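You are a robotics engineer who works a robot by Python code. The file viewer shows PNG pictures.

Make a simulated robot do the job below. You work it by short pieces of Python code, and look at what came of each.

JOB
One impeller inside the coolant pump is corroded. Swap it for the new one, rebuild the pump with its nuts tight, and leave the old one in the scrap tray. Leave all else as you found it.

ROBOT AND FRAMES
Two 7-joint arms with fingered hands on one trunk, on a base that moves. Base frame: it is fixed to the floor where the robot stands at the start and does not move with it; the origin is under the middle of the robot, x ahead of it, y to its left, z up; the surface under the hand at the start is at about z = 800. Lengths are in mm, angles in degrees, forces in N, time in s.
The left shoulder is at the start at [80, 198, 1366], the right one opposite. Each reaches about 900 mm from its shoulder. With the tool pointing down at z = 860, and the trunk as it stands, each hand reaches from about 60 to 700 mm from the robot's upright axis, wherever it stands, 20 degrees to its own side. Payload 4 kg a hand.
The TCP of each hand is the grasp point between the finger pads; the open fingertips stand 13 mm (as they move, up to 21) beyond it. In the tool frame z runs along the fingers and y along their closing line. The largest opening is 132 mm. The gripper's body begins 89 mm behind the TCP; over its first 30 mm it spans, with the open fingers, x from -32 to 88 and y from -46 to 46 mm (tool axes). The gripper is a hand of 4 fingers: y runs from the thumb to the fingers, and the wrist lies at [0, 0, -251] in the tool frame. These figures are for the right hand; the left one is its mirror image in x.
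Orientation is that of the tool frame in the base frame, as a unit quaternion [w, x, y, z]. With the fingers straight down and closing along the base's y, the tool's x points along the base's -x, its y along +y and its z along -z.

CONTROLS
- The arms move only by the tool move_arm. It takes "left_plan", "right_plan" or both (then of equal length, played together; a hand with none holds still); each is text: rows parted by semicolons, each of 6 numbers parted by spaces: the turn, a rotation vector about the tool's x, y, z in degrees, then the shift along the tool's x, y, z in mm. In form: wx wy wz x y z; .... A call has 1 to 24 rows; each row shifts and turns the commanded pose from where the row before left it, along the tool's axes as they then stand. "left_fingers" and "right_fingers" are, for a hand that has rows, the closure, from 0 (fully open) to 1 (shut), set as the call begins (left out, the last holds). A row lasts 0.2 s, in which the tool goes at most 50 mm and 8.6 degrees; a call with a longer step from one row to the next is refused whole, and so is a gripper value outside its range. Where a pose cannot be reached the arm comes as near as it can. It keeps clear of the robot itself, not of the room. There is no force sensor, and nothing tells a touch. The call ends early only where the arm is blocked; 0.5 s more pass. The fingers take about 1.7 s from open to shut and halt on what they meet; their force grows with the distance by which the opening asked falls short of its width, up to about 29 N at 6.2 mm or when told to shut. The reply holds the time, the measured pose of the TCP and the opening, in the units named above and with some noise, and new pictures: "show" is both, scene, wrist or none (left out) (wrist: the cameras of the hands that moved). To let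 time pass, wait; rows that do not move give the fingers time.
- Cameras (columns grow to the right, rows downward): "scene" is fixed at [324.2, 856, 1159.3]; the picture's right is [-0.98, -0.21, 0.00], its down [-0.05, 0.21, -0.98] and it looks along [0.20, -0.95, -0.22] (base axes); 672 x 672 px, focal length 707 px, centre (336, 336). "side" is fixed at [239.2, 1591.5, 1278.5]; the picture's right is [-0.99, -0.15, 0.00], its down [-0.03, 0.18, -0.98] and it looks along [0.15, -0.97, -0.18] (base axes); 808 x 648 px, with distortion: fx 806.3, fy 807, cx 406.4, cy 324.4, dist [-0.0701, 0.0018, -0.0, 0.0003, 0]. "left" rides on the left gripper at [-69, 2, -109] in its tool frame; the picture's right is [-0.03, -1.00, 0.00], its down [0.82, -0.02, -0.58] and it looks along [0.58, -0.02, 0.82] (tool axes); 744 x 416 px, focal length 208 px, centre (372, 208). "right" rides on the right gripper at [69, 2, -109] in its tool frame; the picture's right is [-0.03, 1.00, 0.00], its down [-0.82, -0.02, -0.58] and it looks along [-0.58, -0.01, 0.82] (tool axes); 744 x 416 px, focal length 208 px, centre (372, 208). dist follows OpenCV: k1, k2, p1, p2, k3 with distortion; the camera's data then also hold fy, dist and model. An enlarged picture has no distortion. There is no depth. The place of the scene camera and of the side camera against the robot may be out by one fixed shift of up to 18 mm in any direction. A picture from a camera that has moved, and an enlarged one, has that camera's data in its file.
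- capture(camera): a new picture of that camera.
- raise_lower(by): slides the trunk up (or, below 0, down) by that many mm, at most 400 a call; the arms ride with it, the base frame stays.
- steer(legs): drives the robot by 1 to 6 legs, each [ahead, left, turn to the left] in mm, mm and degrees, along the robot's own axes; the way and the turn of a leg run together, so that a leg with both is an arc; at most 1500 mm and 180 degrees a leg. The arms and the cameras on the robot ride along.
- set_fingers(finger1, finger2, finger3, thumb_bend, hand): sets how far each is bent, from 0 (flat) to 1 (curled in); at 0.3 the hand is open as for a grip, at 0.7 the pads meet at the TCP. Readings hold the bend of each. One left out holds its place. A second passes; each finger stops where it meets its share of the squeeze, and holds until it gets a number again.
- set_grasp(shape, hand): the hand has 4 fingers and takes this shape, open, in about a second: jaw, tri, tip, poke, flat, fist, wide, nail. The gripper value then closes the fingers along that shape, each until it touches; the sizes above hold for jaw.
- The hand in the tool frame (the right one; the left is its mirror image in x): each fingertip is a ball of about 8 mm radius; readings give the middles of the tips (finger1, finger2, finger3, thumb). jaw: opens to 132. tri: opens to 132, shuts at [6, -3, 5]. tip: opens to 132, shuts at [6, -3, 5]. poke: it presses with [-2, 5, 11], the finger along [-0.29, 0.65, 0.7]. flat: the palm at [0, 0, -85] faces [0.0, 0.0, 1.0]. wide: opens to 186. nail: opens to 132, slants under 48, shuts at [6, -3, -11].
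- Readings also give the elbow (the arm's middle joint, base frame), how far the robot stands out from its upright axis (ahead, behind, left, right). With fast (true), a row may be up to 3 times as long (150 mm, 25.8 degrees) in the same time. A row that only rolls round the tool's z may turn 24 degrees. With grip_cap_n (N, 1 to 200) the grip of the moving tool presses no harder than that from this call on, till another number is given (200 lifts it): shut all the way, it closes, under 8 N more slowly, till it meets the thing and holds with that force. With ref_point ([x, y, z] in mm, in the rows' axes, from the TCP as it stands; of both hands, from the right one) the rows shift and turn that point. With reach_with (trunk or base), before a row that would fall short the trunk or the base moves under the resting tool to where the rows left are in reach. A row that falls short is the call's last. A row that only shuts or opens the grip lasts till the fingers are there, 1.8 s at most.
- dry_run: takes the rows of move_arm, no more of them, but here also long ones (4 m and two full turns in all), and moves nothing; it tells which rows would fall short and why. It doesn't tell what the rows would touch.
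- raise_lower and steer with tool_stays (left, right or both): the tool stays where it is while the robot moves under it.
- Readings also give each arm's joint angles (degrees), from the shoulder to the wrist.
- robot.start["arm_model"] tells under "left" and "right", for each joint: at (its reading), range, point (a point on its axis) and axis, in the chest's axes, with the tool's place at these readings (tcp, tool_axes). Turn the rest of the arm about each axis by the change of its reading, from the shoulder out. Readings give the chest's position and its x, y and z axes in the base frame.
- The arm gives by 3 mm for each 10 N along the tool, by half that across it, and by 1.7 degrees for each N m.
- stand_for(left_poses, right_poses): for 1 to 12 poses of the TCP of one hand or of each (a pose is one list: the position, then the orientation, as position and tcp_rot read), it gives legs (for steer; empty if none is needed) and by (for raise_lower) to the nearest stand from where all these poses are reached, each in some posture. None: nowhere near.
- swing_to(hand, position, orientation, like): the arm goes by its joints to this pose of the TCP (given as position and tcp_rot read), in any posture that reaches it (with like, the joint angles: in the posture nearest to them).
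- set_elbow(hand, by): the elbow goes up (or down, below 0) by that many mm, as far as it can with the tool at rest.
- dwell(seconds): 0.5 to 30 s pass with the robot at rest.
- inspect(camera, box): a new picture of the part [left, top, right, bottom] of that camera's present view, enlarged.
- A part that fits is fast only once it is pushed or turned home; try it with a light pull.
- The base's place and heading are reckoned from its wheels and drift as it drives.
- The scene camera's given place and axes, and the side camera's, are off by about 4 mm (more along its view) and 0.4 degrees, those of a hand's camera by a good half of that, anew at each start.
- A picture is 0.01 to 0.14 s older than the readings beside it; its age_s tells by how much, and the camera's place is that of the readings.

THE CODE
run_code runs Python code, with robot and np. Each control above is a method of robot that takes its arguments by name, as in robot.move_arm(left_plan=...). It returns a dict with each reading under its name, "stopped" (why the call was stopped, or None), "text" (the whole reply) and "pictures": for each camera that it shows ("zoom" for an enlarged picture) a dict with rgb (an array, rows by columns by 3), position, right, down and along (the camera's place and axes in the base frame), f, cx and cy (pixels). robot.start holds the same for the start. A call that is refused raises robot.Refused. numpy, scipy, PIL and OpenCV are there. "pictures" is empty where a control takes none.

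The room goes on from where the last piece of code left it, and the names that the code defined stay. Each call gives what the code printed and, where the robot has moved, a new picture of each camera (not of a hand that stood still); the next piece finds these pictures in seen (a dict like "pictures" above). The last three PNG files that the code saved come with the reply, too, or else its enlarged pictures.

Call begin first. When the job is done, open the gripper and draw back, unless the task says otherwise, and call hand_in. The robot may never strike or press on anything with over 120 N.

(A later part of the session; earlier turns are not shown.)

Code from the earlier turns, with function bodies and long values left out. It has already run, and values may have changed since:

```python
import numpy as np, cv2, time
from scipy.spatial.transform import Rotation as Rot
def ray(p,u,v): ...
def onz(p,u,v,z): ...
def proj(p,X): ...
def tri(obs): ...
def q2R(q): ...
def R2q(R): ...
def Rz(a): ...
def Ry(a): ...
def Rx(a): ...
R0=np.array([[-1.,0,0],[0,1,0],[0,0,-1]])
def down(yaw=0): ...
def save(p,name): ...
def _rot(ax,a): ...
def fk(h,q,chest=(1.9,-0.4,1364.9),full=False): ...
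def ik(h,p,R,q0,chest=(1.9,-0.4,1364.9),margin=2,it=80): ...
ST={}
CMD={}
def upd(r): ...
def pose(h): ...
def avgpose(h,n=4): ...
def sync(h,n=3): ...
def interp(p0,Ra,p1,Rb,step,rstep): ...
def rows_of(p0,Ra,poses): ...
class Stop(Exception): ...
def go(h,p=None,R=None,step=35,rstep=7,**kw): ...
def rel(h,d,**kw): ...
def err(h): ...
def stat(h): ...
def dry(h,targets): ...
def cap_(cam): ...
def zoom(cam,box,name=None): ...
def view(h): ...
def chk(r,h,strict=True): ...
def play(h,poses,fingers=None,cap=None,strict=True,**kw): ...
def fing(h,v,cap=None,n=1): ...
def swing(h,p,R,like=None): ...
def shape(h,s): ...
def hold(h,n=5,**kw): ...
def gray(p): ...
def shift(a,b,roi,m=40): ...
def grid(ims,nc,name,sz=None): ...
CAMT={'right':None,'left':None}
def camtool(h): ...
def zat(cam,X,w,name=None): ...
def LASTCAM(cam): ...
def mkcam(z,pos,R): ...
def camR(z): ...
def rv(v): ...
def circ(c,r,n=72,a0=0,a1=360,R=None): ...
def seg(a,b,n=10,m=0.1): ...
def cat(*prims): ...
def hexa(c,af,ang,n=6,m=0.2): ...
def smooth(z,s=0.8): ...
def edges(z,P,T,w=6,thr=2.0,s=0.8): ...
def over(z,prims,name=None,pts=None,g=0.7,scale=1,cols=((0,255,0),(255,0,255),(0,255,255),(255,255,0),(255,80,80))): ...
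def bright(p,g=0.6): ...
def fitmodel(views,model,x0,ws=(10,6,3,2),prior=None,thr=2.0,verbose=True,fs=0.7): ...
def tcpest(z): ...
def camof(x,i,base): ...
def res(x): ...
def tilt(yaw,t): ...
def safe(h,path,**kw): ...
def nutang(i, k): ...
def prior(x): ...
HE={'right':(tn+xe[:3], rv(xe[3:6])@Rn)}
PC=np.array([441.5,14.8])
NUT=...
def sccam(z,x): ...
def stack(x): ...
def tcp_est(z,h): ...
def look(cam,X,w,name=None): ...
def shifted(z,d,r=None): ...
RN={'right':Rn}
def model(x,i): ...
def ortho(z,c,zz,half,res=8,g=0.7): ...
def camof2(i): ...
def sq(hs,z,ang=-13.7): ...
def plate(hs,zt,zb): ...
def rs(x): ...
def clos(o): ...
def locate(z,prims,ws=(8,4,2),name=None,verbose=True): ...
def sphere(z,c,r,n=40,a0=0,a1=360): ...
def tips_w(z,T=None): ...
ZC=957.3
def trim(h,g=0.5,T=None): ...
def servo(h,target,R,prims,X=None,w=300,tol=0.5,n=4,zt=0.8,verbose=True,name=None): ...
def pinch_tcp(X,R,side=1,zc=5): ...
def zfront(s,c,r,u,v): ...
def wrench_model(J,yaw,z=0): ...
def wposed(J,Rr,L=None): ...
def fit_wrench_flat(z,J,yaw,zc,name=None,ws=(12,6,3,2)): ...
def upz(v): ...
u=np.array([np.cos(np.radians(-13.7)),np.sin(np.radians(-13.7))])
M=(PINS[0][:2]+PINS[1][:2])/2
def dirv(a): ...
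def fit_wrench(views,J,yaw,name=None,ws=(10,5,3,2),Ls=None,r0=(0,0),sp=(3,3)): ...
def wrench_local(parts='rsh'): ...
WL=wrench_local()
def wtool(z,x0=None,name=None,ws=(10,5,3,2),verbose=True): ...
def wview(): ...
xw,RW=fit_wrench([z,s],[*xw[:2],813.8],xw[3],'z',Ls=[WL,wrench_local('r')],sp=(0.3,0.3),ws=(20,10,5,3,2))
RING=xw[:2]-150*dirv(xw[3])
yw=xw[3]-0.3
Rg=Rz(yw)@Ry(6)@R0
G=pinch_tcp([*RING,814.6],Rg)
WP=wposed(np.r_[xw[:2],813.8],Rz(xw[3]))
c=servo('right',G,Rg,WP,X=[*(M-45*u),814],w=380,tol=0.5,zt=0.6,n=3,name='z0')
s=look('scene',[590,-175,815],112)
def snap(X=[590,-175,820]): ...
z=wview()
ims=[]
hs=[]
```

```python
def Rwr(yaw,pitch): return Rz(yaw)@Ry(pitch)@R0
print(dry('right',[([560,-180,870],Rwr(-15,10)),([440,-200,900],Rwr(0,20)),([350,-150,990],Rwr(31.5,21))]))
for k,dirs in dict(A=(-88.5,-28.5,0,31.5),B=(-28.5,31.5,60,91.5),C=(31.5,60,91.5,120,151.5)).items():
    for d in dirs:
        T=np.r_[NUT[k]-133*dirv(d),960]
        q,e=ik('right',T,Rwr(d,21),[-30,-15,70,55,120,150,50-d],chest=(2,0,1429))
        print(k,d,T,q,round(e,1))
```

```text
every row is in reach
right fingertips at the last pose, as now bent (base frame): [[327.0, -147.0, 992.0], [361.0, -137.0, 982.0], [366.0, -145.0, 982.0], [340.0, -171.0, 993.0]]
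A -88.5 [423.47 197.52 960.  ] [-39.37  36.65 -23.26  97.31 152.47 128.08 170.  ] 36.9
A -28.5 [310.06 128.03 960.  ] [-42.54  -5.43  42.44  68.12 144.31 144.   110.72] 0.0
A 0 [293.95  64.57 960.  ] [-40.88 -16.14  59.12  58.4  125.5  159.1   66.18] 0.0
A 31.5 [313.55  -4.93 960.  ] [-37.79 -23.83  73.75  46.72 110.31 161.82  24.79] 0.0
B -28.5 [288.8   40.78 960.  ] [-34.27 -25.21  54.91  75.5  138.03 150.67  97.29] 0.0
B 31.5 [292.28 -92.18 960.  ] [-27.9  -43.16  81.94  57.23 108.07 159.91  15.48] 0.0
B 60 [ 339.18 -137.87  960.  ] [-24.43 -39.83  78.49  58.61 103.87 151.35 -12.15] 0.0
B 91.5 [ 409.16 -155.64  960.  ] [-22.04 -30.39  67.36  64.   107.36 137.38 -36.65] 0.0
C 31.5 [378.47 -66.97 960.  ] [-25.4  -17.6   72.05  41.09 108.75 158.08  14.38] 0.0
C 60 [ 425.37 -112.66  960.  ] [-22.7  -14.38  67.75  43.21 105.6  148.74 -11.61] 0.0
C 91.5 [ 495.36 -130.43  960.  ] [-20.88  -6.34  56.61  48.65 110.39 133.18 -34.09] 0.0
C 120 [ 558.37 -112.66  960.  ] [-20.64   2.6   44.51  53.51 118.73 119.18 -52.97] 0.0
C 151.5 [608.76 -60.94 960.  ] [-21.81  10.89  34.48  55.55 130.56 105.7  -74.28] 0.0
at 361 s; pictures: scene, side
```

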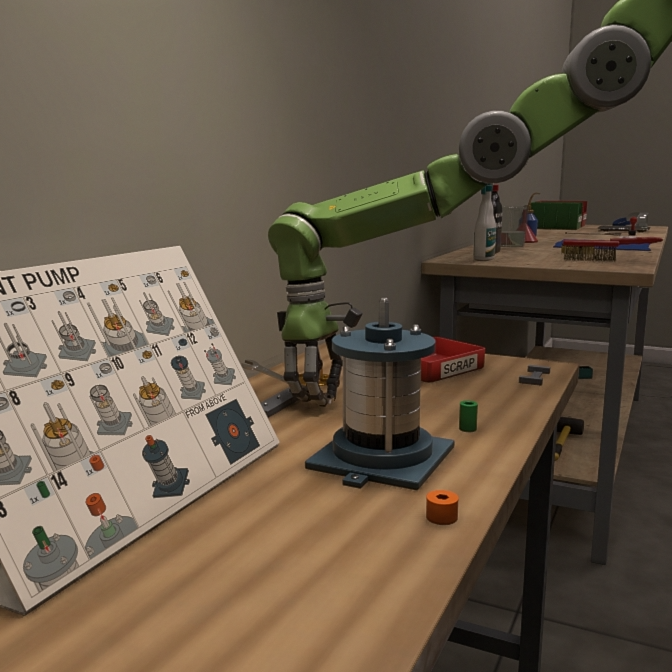

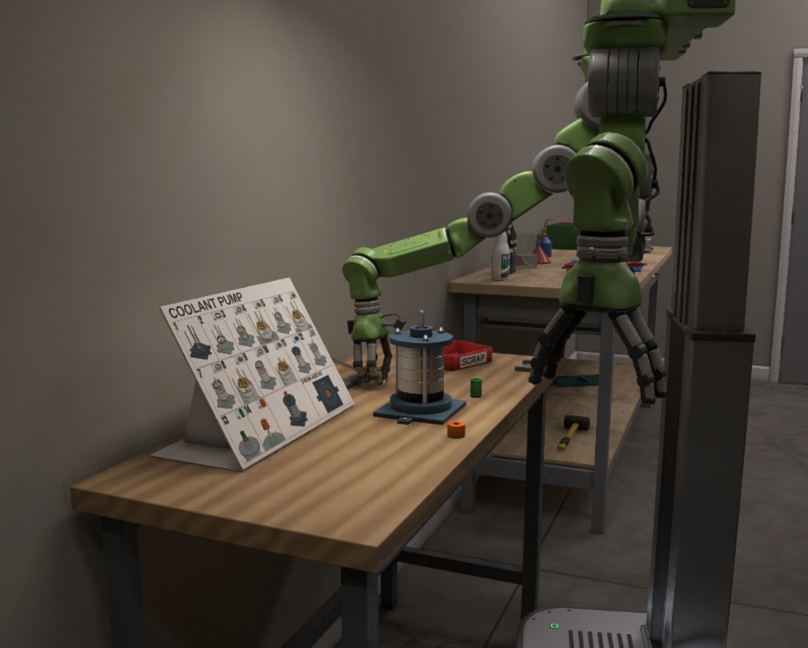

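```python
safe('right',[([560,-185,870],Rwr(-15,14)),([530,-200,985],Rwr(10,21)),([505,-165,985],Rwr(91.5,21))],step=15,rstep=5); stat('right'); print(ST['right_fingertips'])
upd(robot.dwell(seconds=0.5)); sync('left',1)
safe('left',[([400,500,1060],down(200)),([530,260,1085],down(180))]); stat('left'); stat('right')
```

```text
right pos [ 504.6 -166.7  986.8] err [-0.4 -1.7  1.8] [-0.19  0.26 -0.07] open 10.2 q [-16.0, -12.7, 81.1, 25.1, 117.2, 122.2, -29.7] chest 1429.7 t 368.6
[[17.6, 13.5, 5.1], [-18.7, 5.0, 2.0], [-18.7, -4.5, 1.9], [18.2, -12.7, 5.0]]
left pos [ 531.1  261.  1084.2] err [ 1.1  1.  -0.8] [ 0.11 -0.23  0.  ] open 131.7 q [7.8, -4.2, 74.7, 43.8, 117.0, 151.1, 19.4] chest 1432.4 t 375.2
right pos [ 504.4 -166.7  983.7] err [-0.6 -1.7 -1.3] [-0.03  0.24 -0.22] open 10.2 q [-16.1, -12.8, 79.5, 26.8, 117.2, 122.3, -29.6] chest 1432.4 t 375.2
at 375 s; pictures: scene, right, left, side
```

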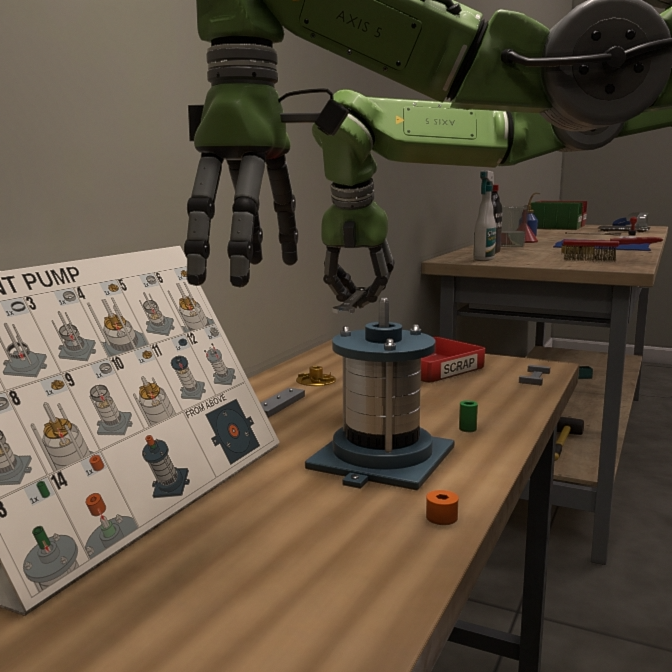

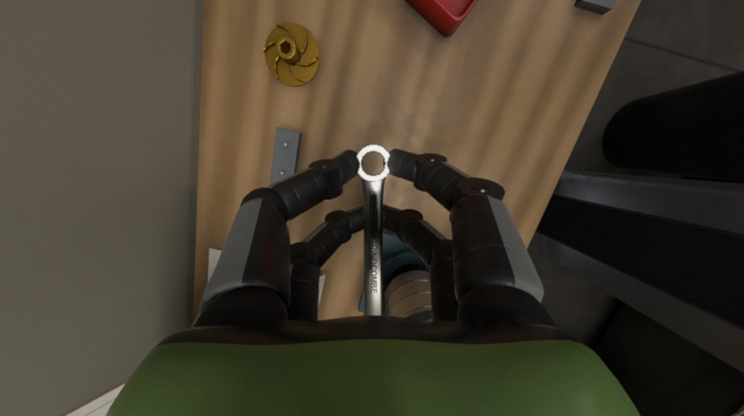

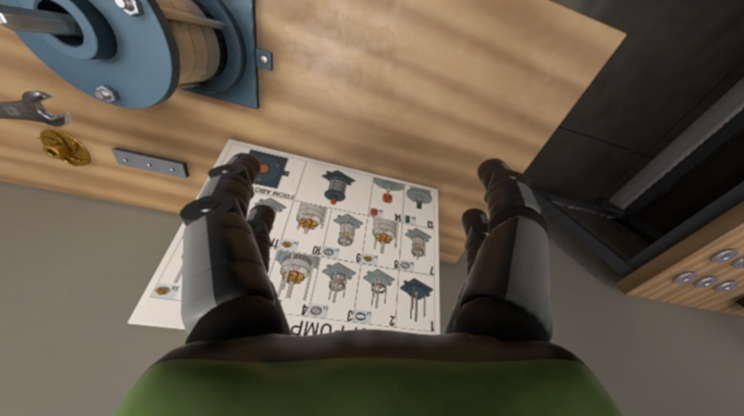

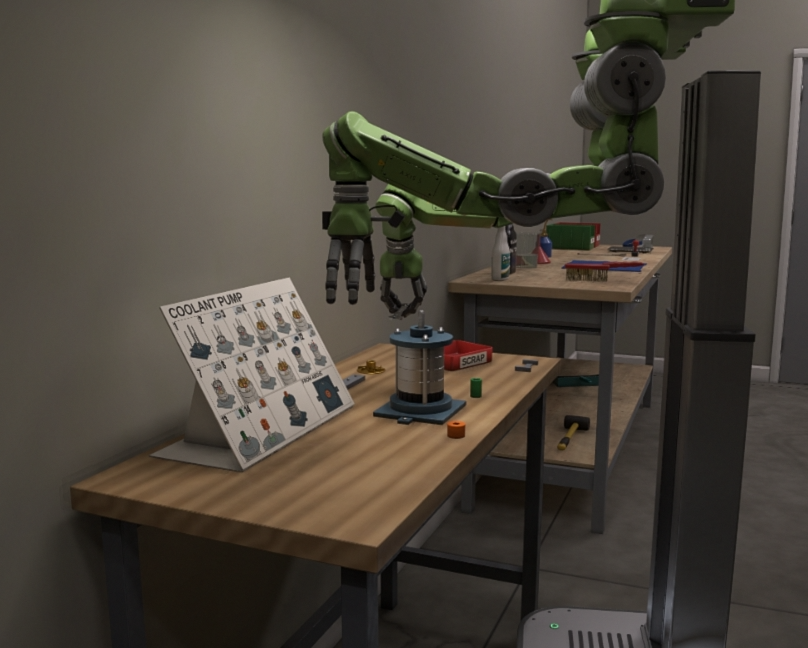

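```python
safe('left',[([520,200,1100],down(72))],rstep=8.4); hold('left',2); stat('left')
RN['left']=Rot.from_matrix(np.array([camtool('left')[1] for i in range(1)]+[CAMT['left'][1]])).mean().as_matrix()
HE['left']=(np.array([-69,1.6,-108.8]),RN['left'])
def nutprims(skip=(),angs=None,zs=None):
    angs=angs or NANG
    return [hexa([*NUT[k],963.1],12.42,angs[k],3) for k in NUT if k not in skip]
NANG=dict(A=16.5,B=16.5,C=16.5)
def pump_prims(z,skip=()):
    v=z['position'][:2]-PC; a=np.degrees(np.arctan2(v[1],v[0]))
    pr=[circ([*PC,ZC],63.4,90),circ([*PC,ZC-11.7],63.4,30,a-60,a+60),circ([*PC,974.3],22.6,24,a-70,a+70),circ([*PC,ZC],22.8,20,a-60,a+60),circ([*PC,974.3],14.8,24)]
    pr+=[circ([*NUT[k],969.0],3.0,8) for k in NUT]
    return cat(*pr)
def locate2(z,prims,ws=(14,7,4,2),sp=2.5,sr=0.3,name=None,verbose=True,x0=None):
    P,T=prims
    def cm(x): return mkcam(z,z['position']+x[:3],rv(x[3:])@camR(z))
    x=fitmodel([z],lambda x,i:(cm(x),P,T),np.zeros(6) if x0 is None else x0,ws=ws,prior=lambda x:np.r_[x[:3]/sp,x[3:]/sr]*0.7,verbose=verbose)
    c=cm(x)
    if name: over(c,[prims],name,scale=2)
    return c,x
zl=look('left',[455,0,965],170)
cl,x=locate2(zl,pump_prims(zl),name='z0'); print(x)
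s=look('scene',[480,-30,975],112,'z1')
```

```text
left pos [ 520.   200.3 1098.4] err [ 0.   0.3 -1.6] [0.25 0.04 0.02] open 131.7 q [0.1, -10.3, 91.1, 31.5, 120.3, 147.2, -77.9] chest 1424.9 t 380.2
fit n 116 of 212 med 0.31 inl 0.9
[ 1.82  1.36 -1.53 -0.31 -0.07 -0.03]
at 380 s; pictures: scene, left, side, z0.png, z1.png
```

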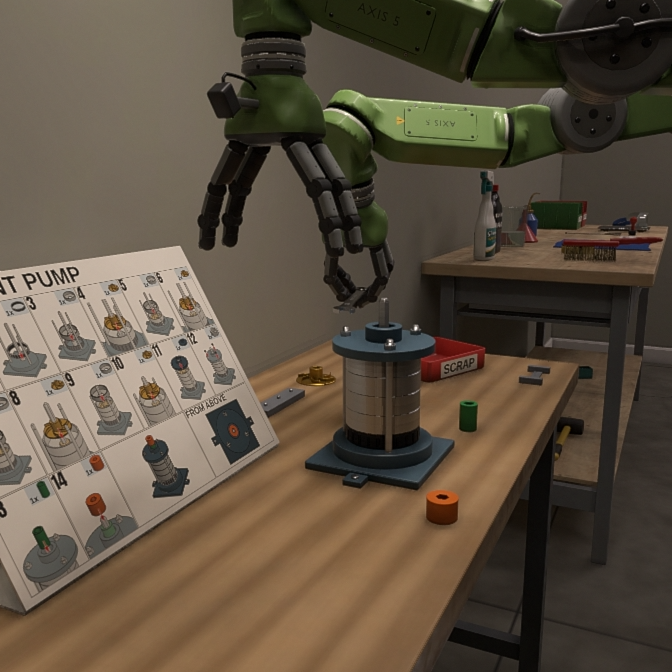

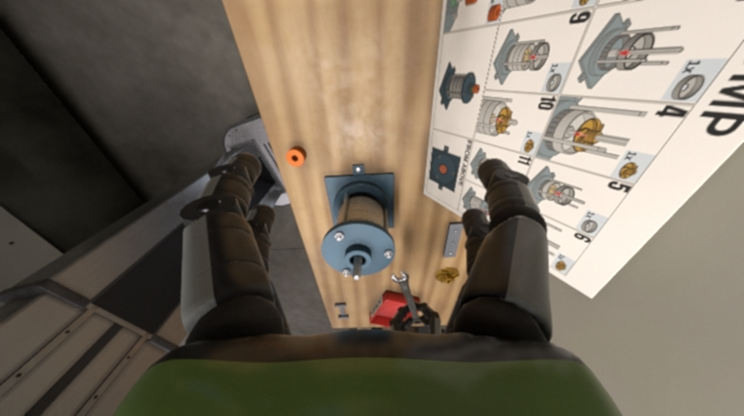

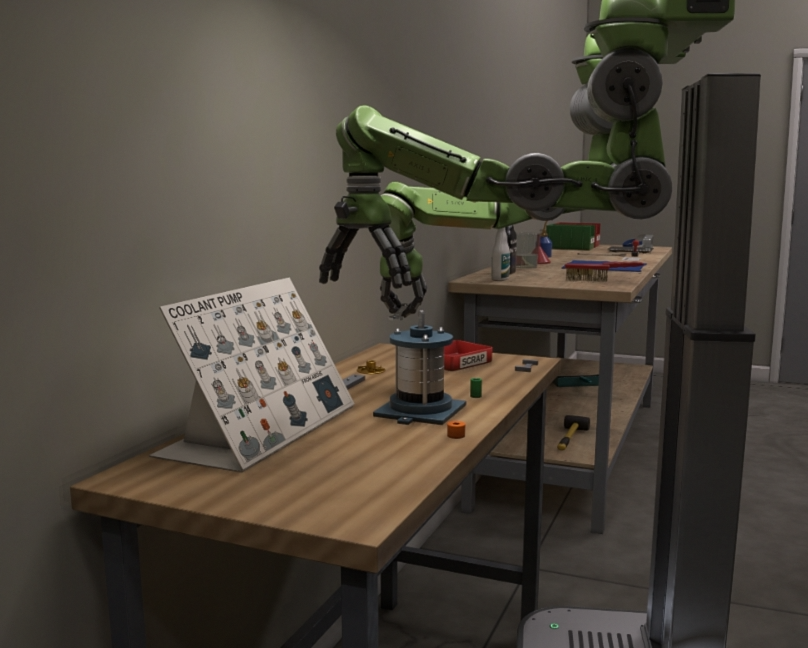

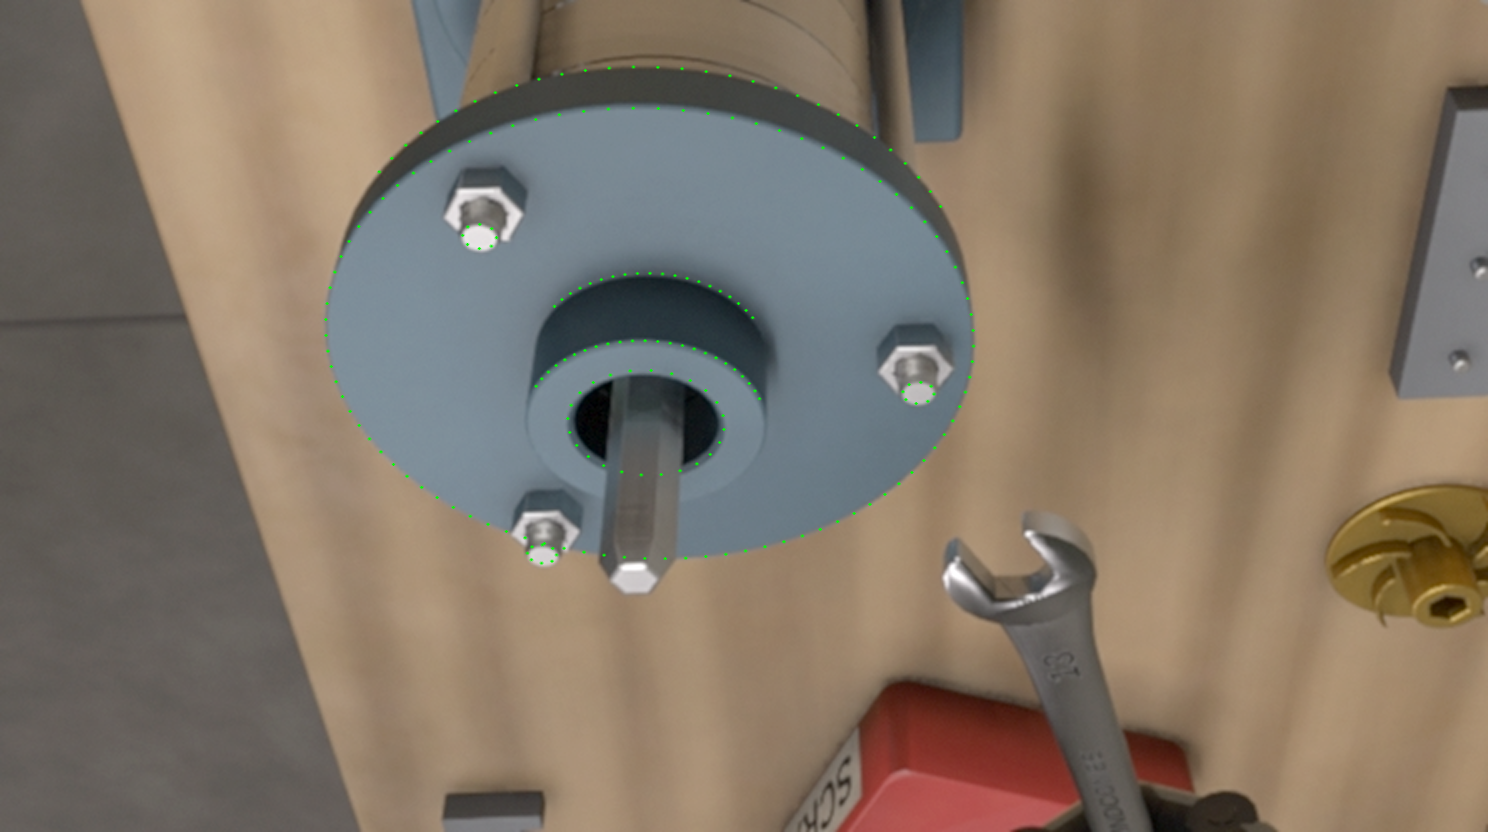

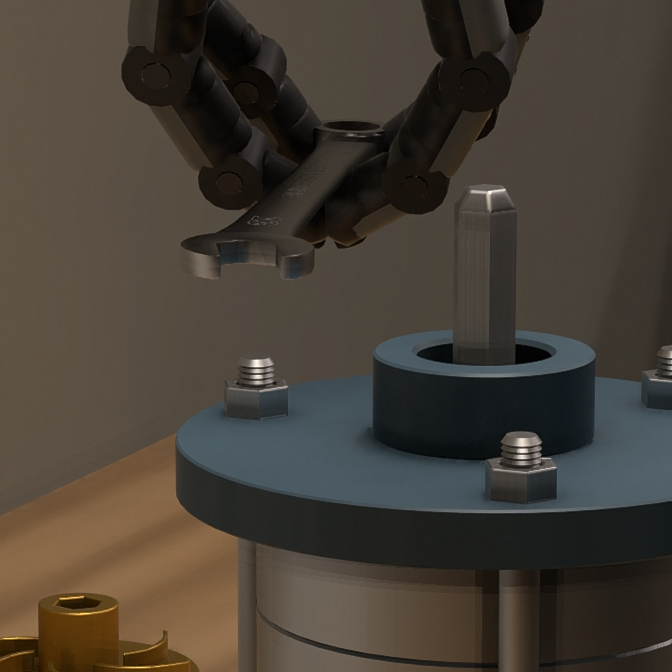

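```python
def wl_for(z,J,Rr,parts):
    """add side silhouettes of the head for low views"""
    return wrench_local(parts)
def tcp_now(h='right'):
    z=look(h,[*PC,960],744); return z['T']
def measure_wrench(guess,X=None,name='z',ws=(12,6,3,2),verbose=True,wl=170):
    J,ang=guess[:3],guess[3:]
    X=J if X is None else X
    zl=look('left',(np.array(X)+[*PC,965])/2,wl); cl,_=locate2(zl,pump_prims(zl),verbose=False,x0=LX0); cl['cam']='left'
    s=look('scene',X,112); s['cam']='scene'
    zr=wview(); zr['tcp']=pose('right'); zr['cmd']=CMD['right']; p,R=tcp_est(zr,'right'); t,Rc=HE['right']; zr['T']=(p,R)
    Ls=[wrench_local('sh'),wrench_local('h'),wrench_local('rs')]; views=[cl,s,zr]
    def Rm(x): return Rz(x[3])@Ry(x[4])@Rx(x[5])
    def model(x,i): return (views[i] if i<2 else shifted(zr,x[6:9]),*wposed(x[:3],Rm(x),Ls[i]))
    x=fitmodel(views,model,np.r_[guess,0,0,0],ws=ws,prior=lambda x:np.r_[(x[4]-guess[4])/3,(x[5]-guess[5])/3,x[6:9]/0.6],verbose=verbose)
    if name:
        a=over(cl,[model(x,0)[1:]],scale=2); u_,v_=proj(cl,x[:3])*2; l=int(np.clip(u_-336,0,1488-672)); t_=int(np.clip(v_-336,0,832-672))
        b=over(s,[model(x,1)[1:]],scale=2); u_,v_=proj(s,x[:3])*2; l2=int(np.clip(u_-336,0,672)); t2=int(np.clip(v_-336,0,672))
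        grid([a[t_:t_+672,l:l+672],b[t2:t2+672,l2:l2+672]],2,name+'0')
        MW['r']=over(model(x,2)[0],[model(x,2)[1:]])
    MW.update(cl=cl,s=s,T=(p+x[6:9],R),x=x[:6],R=Rm(x))
    return x[:6]
MW={}; LX0=x.copy()
J0=tri([(cl,1022/2,560/2),(s,249,245)]); print(J0)
ringp=pose('right')[0]+pose('right')[1]@[18,0,5]; print(ringp)
d=J0[0]-[0,0,3]-ringp; print(np.linalg.norm(d),np.degrees(np.arctan2(d[1],d[0])),np.degrees(np.arcsin(d[2]/np.linalg.norm(d))))
xw=measure_wrench(np.r_[J0[0]-[0,0,3],np.degrees(np.arctan2(d[1],d[0])),-np.degrees(np.arcsin(d[2]/np.linalg.norm(d))),0]); print(xw); save(MW['r'],'z1')
```

```text
(array([501.65, -31.4 , 986.02]), [1.58, 1.58])
[ 505.63 -184.59  985.29]
153.25808995578012 91.48592756260234 -0.8508694256238453
fit n 120 of 200 med 0.36 inl 0.82
[501.3  -34.2  983.45  91.43   0.9   -1.3 ]
at 380 s; pictures: z0.png, z1.png
```

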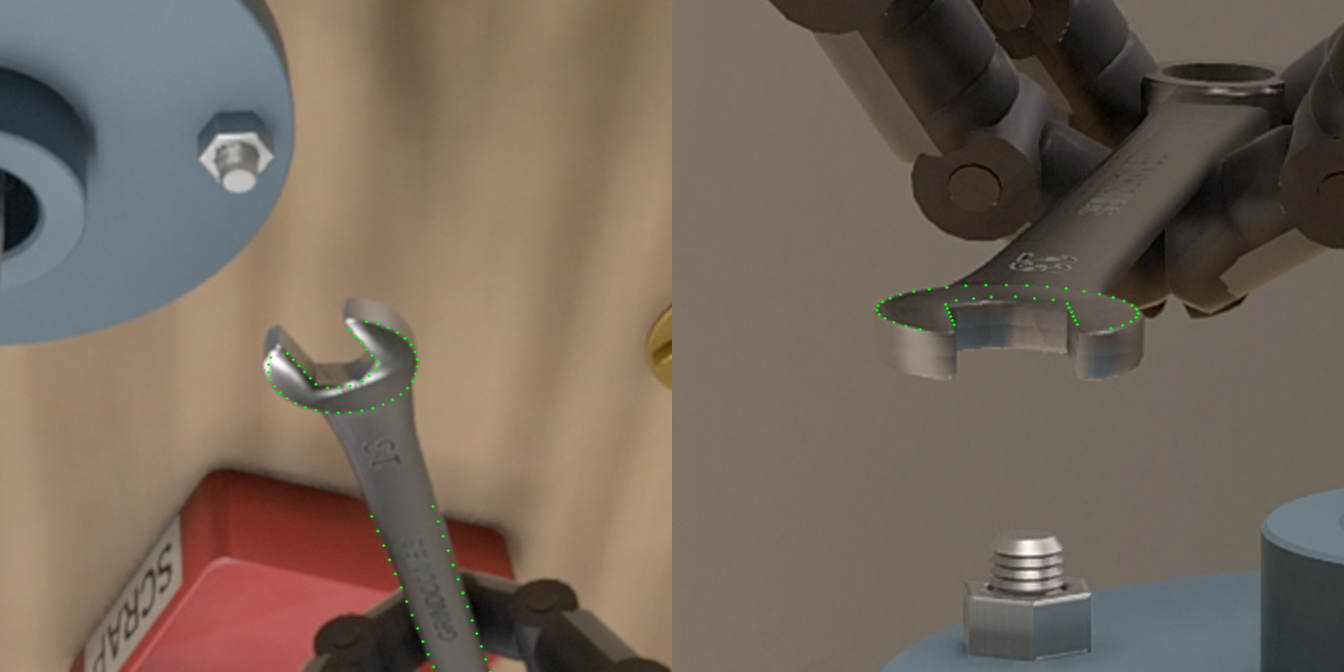

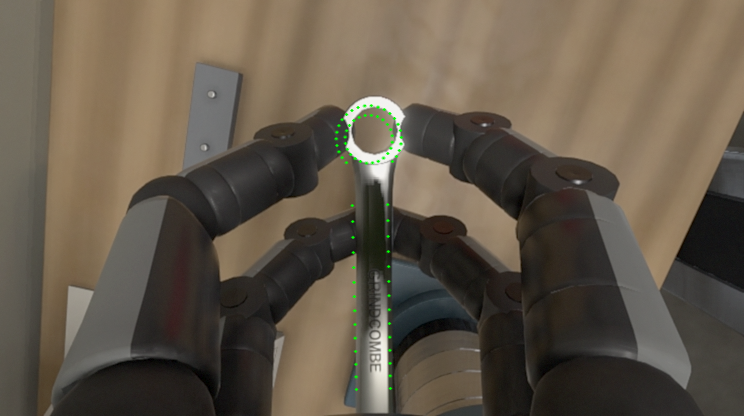

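```python
def head_low(z,J,Rr):
    """bottom edges of the head that face the camera"""
    Rj=Rz(15); P,T=circ([-2,0,-2.0],14.4,30,42,318); P=P@Rj.T; T=T@Rj.T
    N=np.stack([T[:,1],-T[:,0],0*T[:,0]],1); v=Rr.T@(z['position']-J); v[2]=0; v/=np.linalg.norm(v)
    k=(N@v>0.3)&~((P[:,0]<-8)&(np.abs(P[:,1])<11))
    return P[k],T[k]
def Rm(x): return Rz(x[3])@Ry(x[4])@Rx(x[5])
def measure_wrench(guess,name='z',ws=(10,5,3,2),verbose=False,wl=170,nut=None):
    global LX0
    guess=np.array(guess,float); X=guess[:3]
    zl=look('left',(np.array(X)+[*PC,965])/2,wl); cl,LX0=locate2(zl,pump_prims(zl),verbose=False,x0=LX0); cl['cam']='left'
    s=look('scene',X,112); s['cam']='scene'
    p,R=pose('right'); p=(p+CMD['right'][0])/2 if np.linalg.norm(p-CMD['right'][0])<2.5 else p; ring=p+R@RINGT
    Ls=[wrench_local('sh'),cat(wrench_local('h'),head_low(s,X,Rm(guess)))]; views=[cl,s]
    def model(x,i): return (views[i],*wposed(x[:3],Rm(x),Ls[i]))
    x=fitmodel(views,model,guess,ws=ws,prior=lambda x:np.r_[(x[5]-guess[5])/2,(x[:3]+Rm(x)@[-150,0,0]-ring)/np.array([0.6,0.6,0.4])],verbose=verbose)
    a=over(cl,[model(x,0)[1:]],scale=2.5); u_,v_=proj(cl,x[:3])*2.5; l=int(np.clip(u_-300,0,a.shape[1]-600)); t_=int(np.clip(v_-220,0,a.shape[0]-440))
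    b=over(s,[model(x,1)[1:]],scale=2); u_,v_=proj(s,x[:3])*2; l2=int(np.clip(u_-300,0,744)); t2=int(np.clip(v_-220,0,904))
    im=np.hstack([a[t_:t_+440,l:l+600],b[t2:t2+440,l2:l2+600]]); IMS.append(im)
    MW.update(cl=cl,s=s,T=(p,R),x=x.copy(),cmd=(CMD['right'][0].copy(),CMD['right'][1].copy()))
    return x
def wpred():
    """wrench pose predicted from the last measurement and the commanded motion since"""
    p0,Ra=MW['cmd']; p1,Rb=CMD['right']; D=Rb@Ra.T; x=MW['x']
    Rr=D@Rm(x); J=p1+D@(x[:3]-p0); e=Rot.from_matrix(Rr).as_euler('ZYX',degrees=True); e[0]+=360*np.round((x[3]-e[0])/360)
    return np.r_[J,e]
def wmove(J,yaw,pitch=0,roll=None,x=None,step=6,rstep=3,**kw):
    x=wpred() if x is None else x
    D=Rm([0,0,0,yaw,pitch,x[5] if roll is None else roll])@Rm(x).T; p,R=CMD['right']
    return go('right',np.array(J,float)+D@(p-x[:3]),D@R,step=step,rstep=rstep,**kw)
def show(name='z0',nc=1):
    global IMS
    grid(IMS[-4*nc:],nc,name); IMS=[]
RINGT=np.array([18.5,0,5.]); IMS=[]
xw=measure_wrench(xw); print(xw)
def jtarget(k,yaw,z,back=1.2): return np.r_[NUT[k]-back*dirv(yaw+15),z]
Jt=jtarget('C',91.5,968)
wmove(Jt+[0,0,8],91.5,0,0,step=10); xw=measure_wrench(wpred()); print(xw,xw[:3]-Jt)
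for i in range(3):
    wmove(Jt,91.5,0,step=3); xw=measure_wrench(wpred()); print(xw,xw[:3]-Jt)
    if np.linalg.norm((xw[:3]-Jt)[:2])<0.35: break
show()
```

```text
[501.25 -34.17 983.45  91.57   1.06  -1.32]
[492.63   0.65 978.02  91.87   0.22  -0.84] [ 0.41 -0.72 10.02]
[490.72   2.45 968.43  92.24  -0.06  -0.19] [-1.5   1.08  0.43]
[492.3    1.34 968.49  91.45  -0.69   0.73] [ 0.08 -0.03  0.49]
at 384 s; pictures: scene, right, side, z0.png
```

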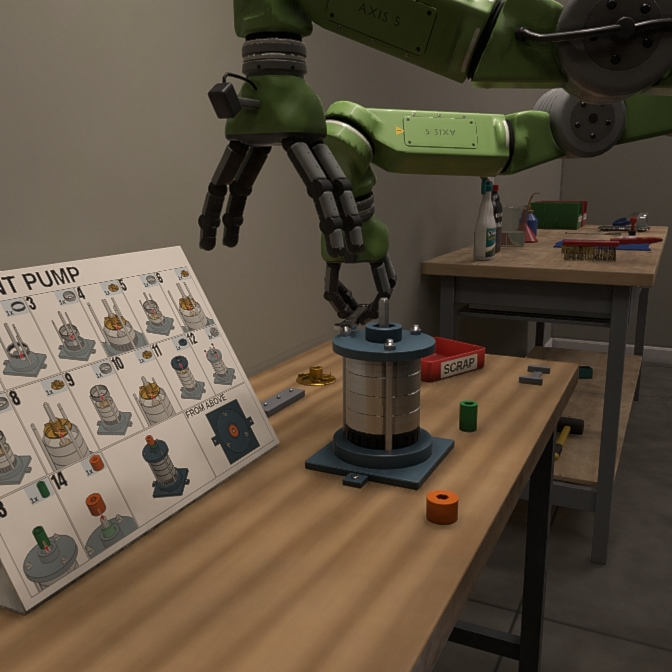

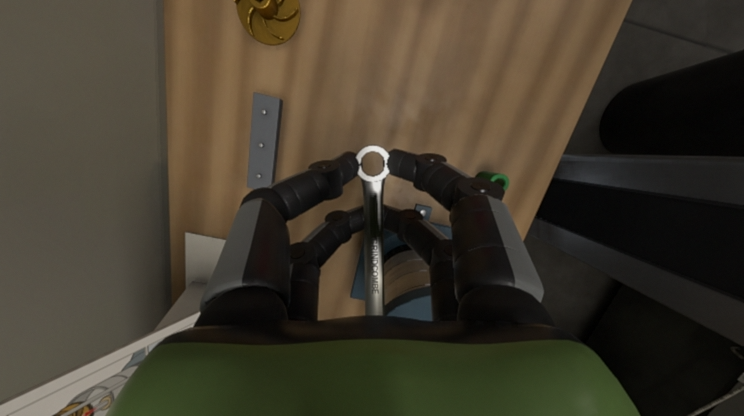

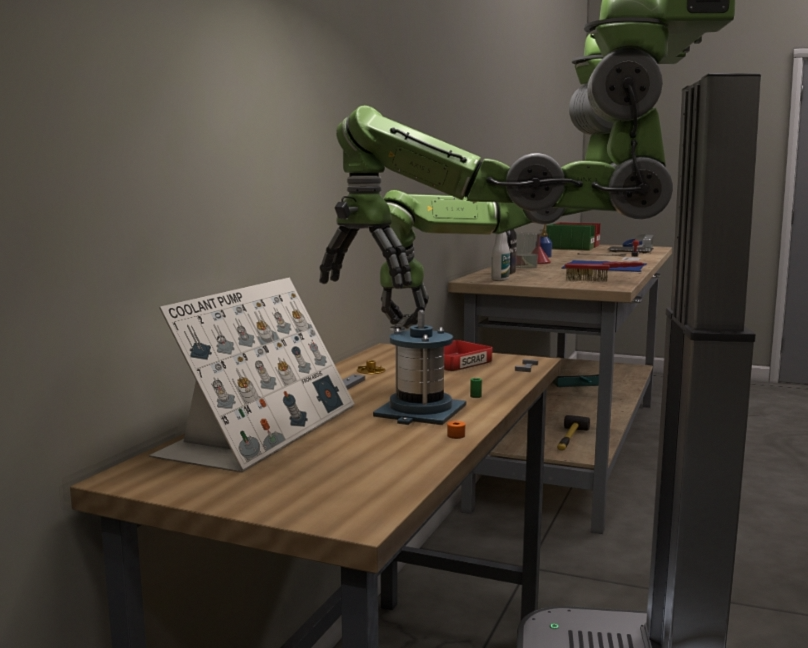

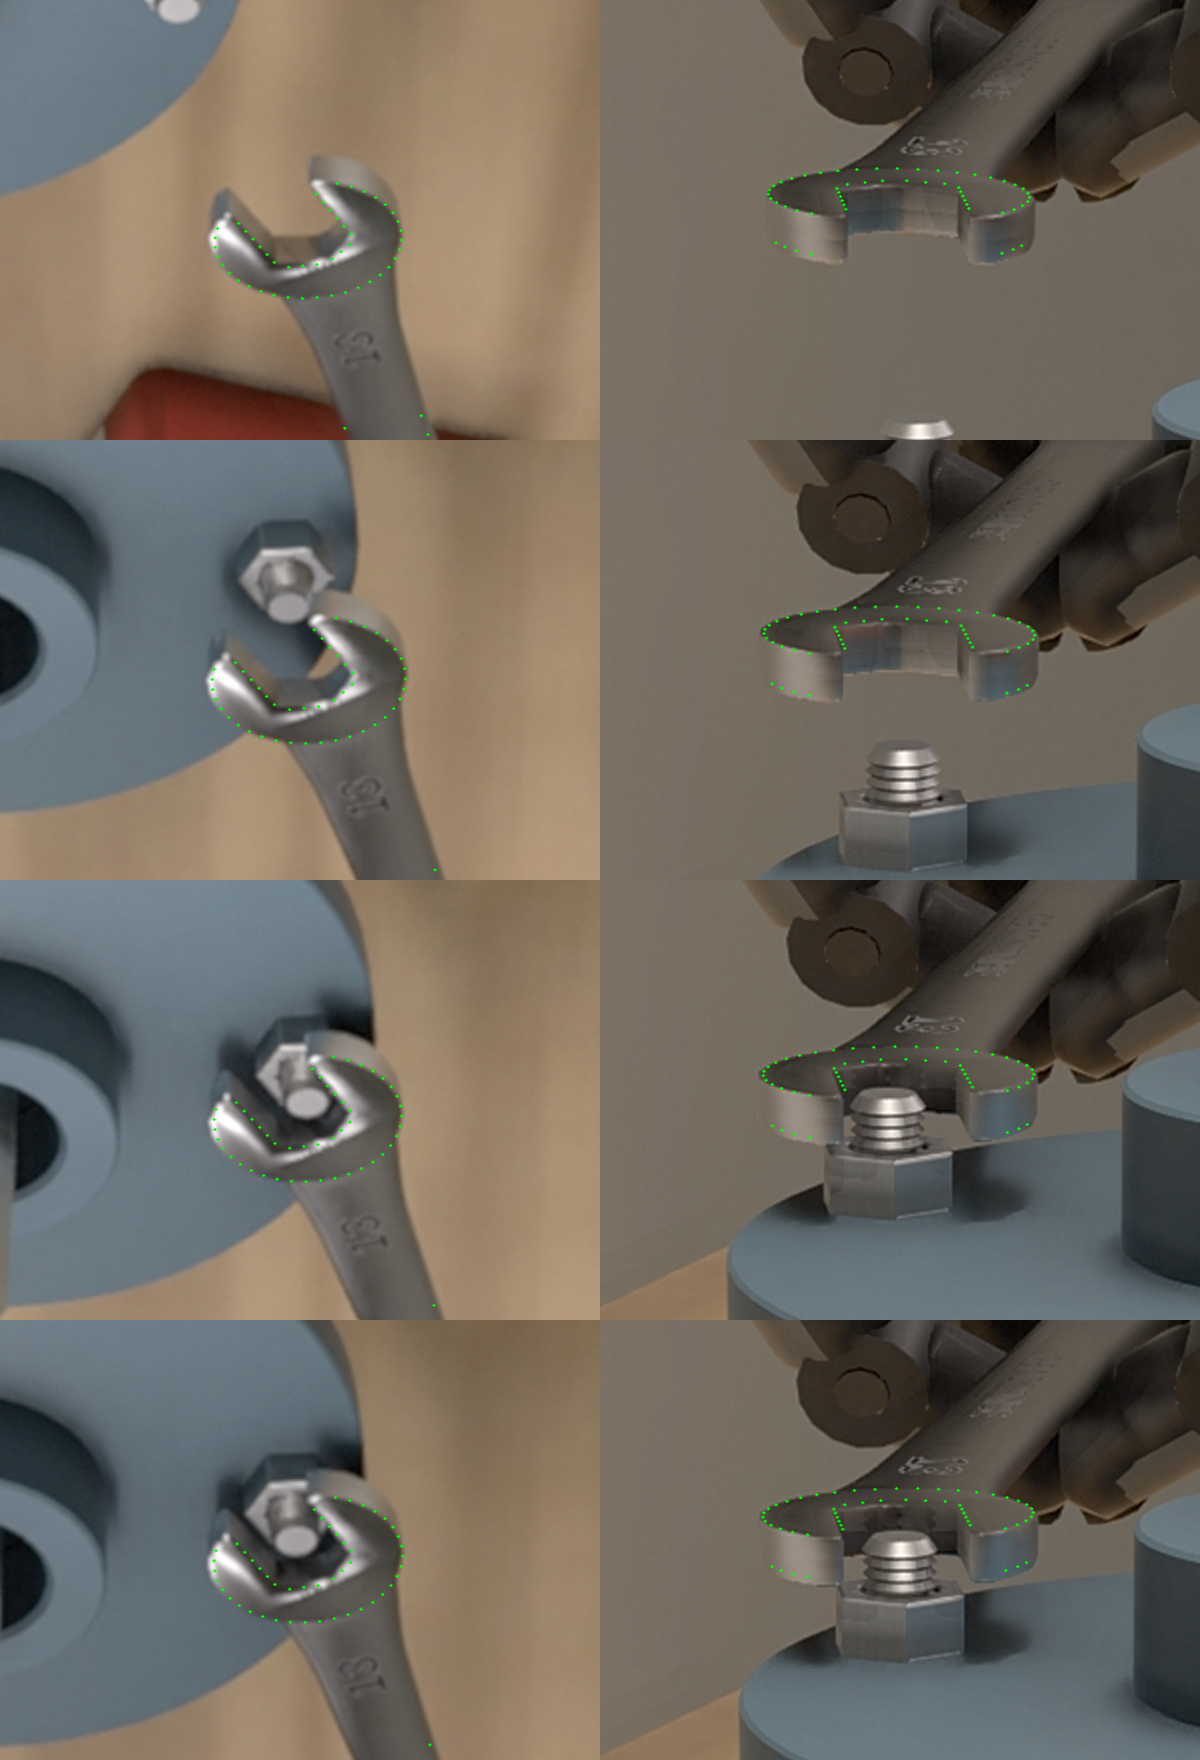

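```python
Jt=jtarget('C',91.5,965.8)
wmove(Jt,91.5,0,step=1); xw=measure_wrench(wpred()); print(xw,xw[:3]-Jt)
Jt=jtarget('C',91.5,960)
wmove(Jt,91.5,0,step=1); g=wpred(); g[2]+=2; xw=measure_wrench(g,ws=(14,8,4,2)); print(xw,xw[:3]-Jt); stat('right')
show()
```

```text
[492.07   1.33 966.16  91.41   0.33  -0.03] [-0.14 -0.04  0.36]
[492.12   1.67 961.67  91.04  -1.23  -1.52] [-0.09  0.3   1.67]
right pos [ 494.5 -129.7  957.4] err [-0.2   0.13  1.1 ] [0.2  0.17 0.03] open 10.1 q [-20.1, -9.9, 76.0, 25.3, 118.7, 123.1, -25.0] chest 1424.9 t 386.2
at 386 s; pictures: scene, right, side, z0.png
```

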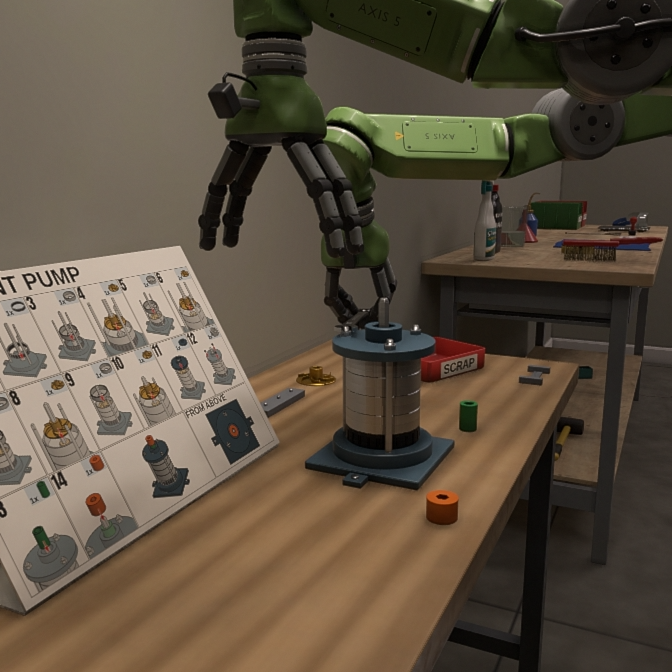

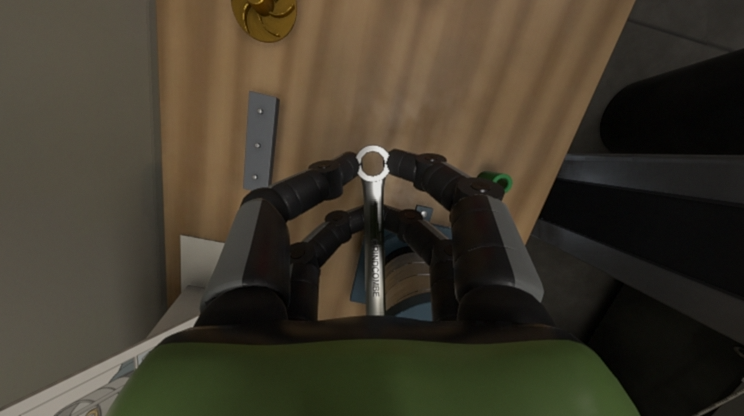

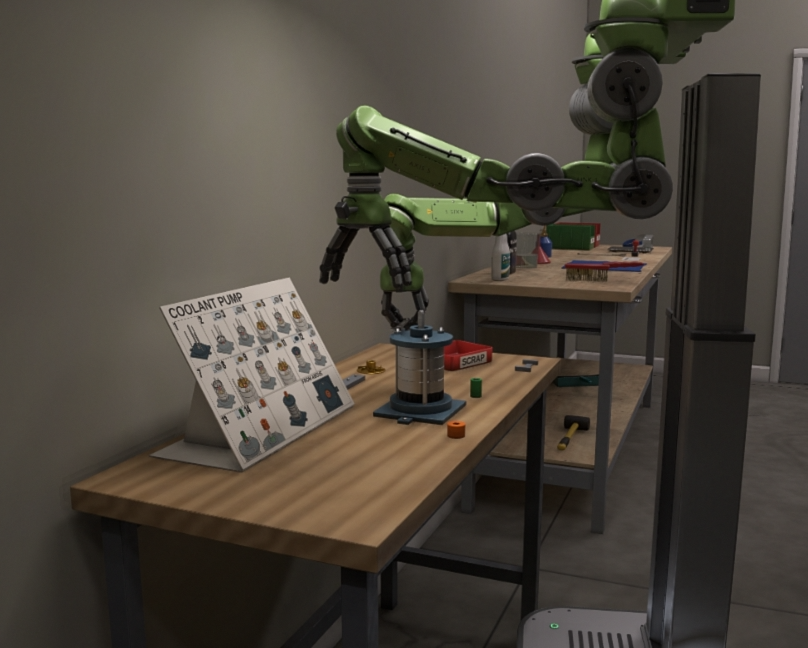

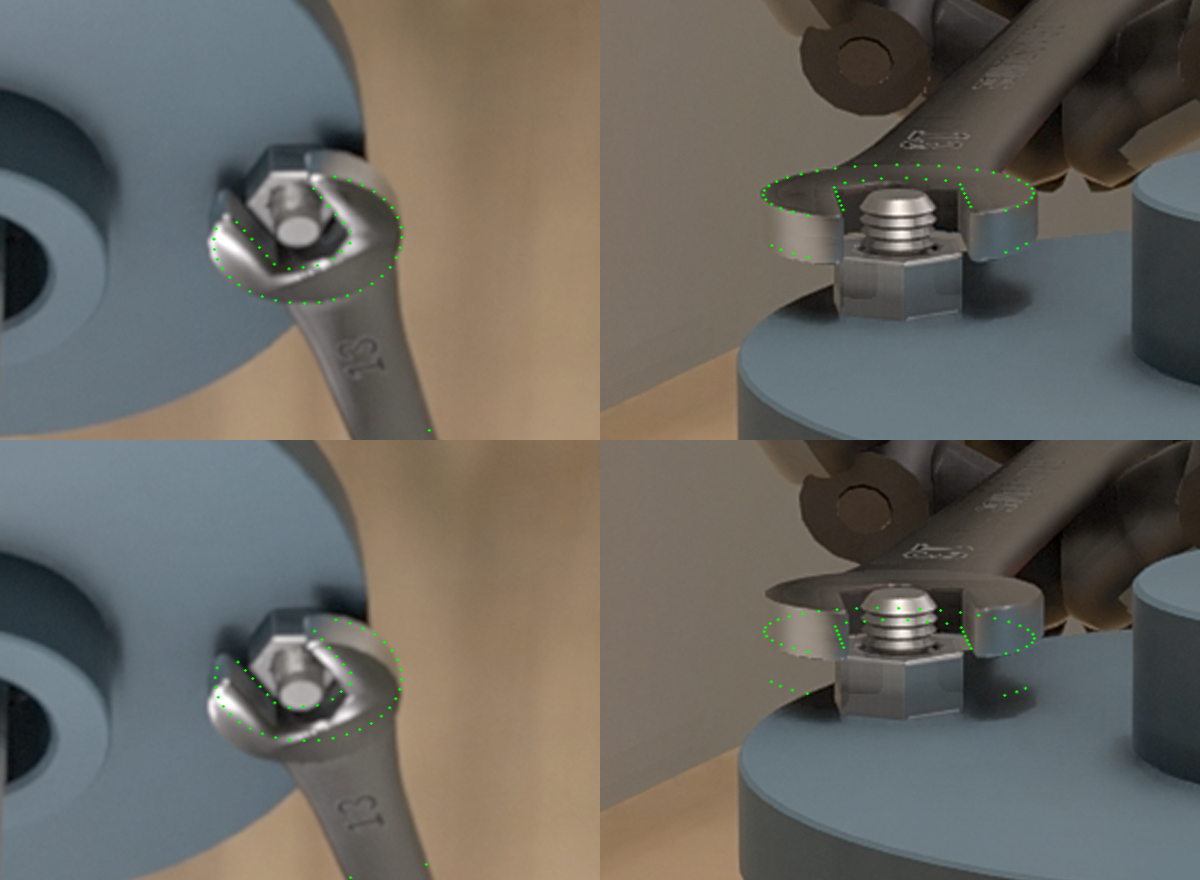

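```python
def score(z,P,T):
    E,n,ok,b=edges(z,P,T,1.0,0); return float(np.minimum(b,12).mean())
def measure_wrench(guess,dzs=(0,),ws=(8,4,2),verbose=False,wl=170):
    global LX0
    guess=np.array(guess,float); X=guess[:3]
    zl=look('left',(np.array(X)+[*PC,965])/2,wl); cl,LX0=locate2(zl,pump_prims(zl),verbose=False,x0=LX0); cl['cam']='left'
    s=look('scene',X,112); s['cam']='scene'
    p,R=pose('right'); p=(p+CMD['right'][0])/2 if np.linalg.norm(p-CMD['right'][0])<2.5 else p; ring=p+R@RINGT
    Ls=[wrench_local('sh'),cat(wrench_local('h'),head_low(s,X,Rm(guess)))]; views=[cl,s]
    def model(x,i): return (views[i],*wposed(x[:3],Rm(x),Ls[i]))
    best=None
    for dz in dzs:
        g=guess.copy(); g[2]+=dz; g[4]-=np.degrees(dz/150)
        x=fitmodel(views,model,g,ws=ws,prior=lambda x:np.r_[(x[5]-guess[5])/1.5,(x[:3]+Rm(x)@[-150,0,0]-ring)/np.array([0.8,0.8,0.4])],verbose=verbose)
        sc_=score(*model(x,0))+score(*model(x,1))
        if best is None or sc_>best[0]: best=(sc_,x)
    x=best[1]
    a=over(cl,[model(x,0)[1:]],scale=2.5); u_,v_=proj(cl,x[:3])*2.5; l=int(np.clip(u_-300,0,a.shape[1]-600)); t_=int(np.clip(v_-160,0,a.shape[0]-320))
    b=over(s,[model(x,1)[1:]],scale=2); u_,v_=proj(s,x[:3])*2; l2=int(np.clip(u_-300,0,744)); t2=int(np.clip(v_-160,0,1024))
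    im=np.hstack([a[t_:t_+320,l:l+600],b[t2:t2+320,l2:l2+600]]); IMS.append(im)
    MW.update(cl=cl,s=s,T=(p,R),x=x.copy(),cmd=(CMD['right'][0].copy(),CMD['right'][1].copy()),score=best[0])
    return x
def show(name='z0',nc=1):
    global IMS
    grid(IMS[-5*nc:],nc,name); IMS=[]
def jerr(x,k):
    d=x[:2]-NUT[k]; return np.round([d@dirv(x[3]+15),d@dirv(x[3]+105),x[2]],2)
xw=measure_wrench(np.r_[Jt,91.5,0,0],dzs=(0,3,6)); print(xw,jerr(xw,'C'),MW['score'])
for i in range(3):
    e=jerr(xw,'C')
    if e[2]<962: break
    rel('right',np.r_[-(e[1]+0.15*np.sign(e[1]))*dirv(106.5+90),0],step=0.5)
    xw=measure_wrench(np.r_[Jt,91.5,0,0],dzs=(0,3,6)); print(xw,jerr(xw,'C'),MW['score'])
show()
```

```text
[491.53   1.69 966.36  91.55  -2.37   0.69] [ -0.7    0.57 966.36] 19.649626534356717
[491.51   1.86 966.13  91.94  -1.46   0.37] [ -0.52   0.54 966.13] 20.14172775448204
[491.82   1.7  965.99  92.28  -1.02   0.42] [ -0.77   0.3  965.99] 20.63124447513333
[492.3    1.8  961.56  91.5   -1.22   1.22] [ -0.81  -0.2  961.56] 20.601222538245498
at 388 s; pictures: scene, side, z0.png
```

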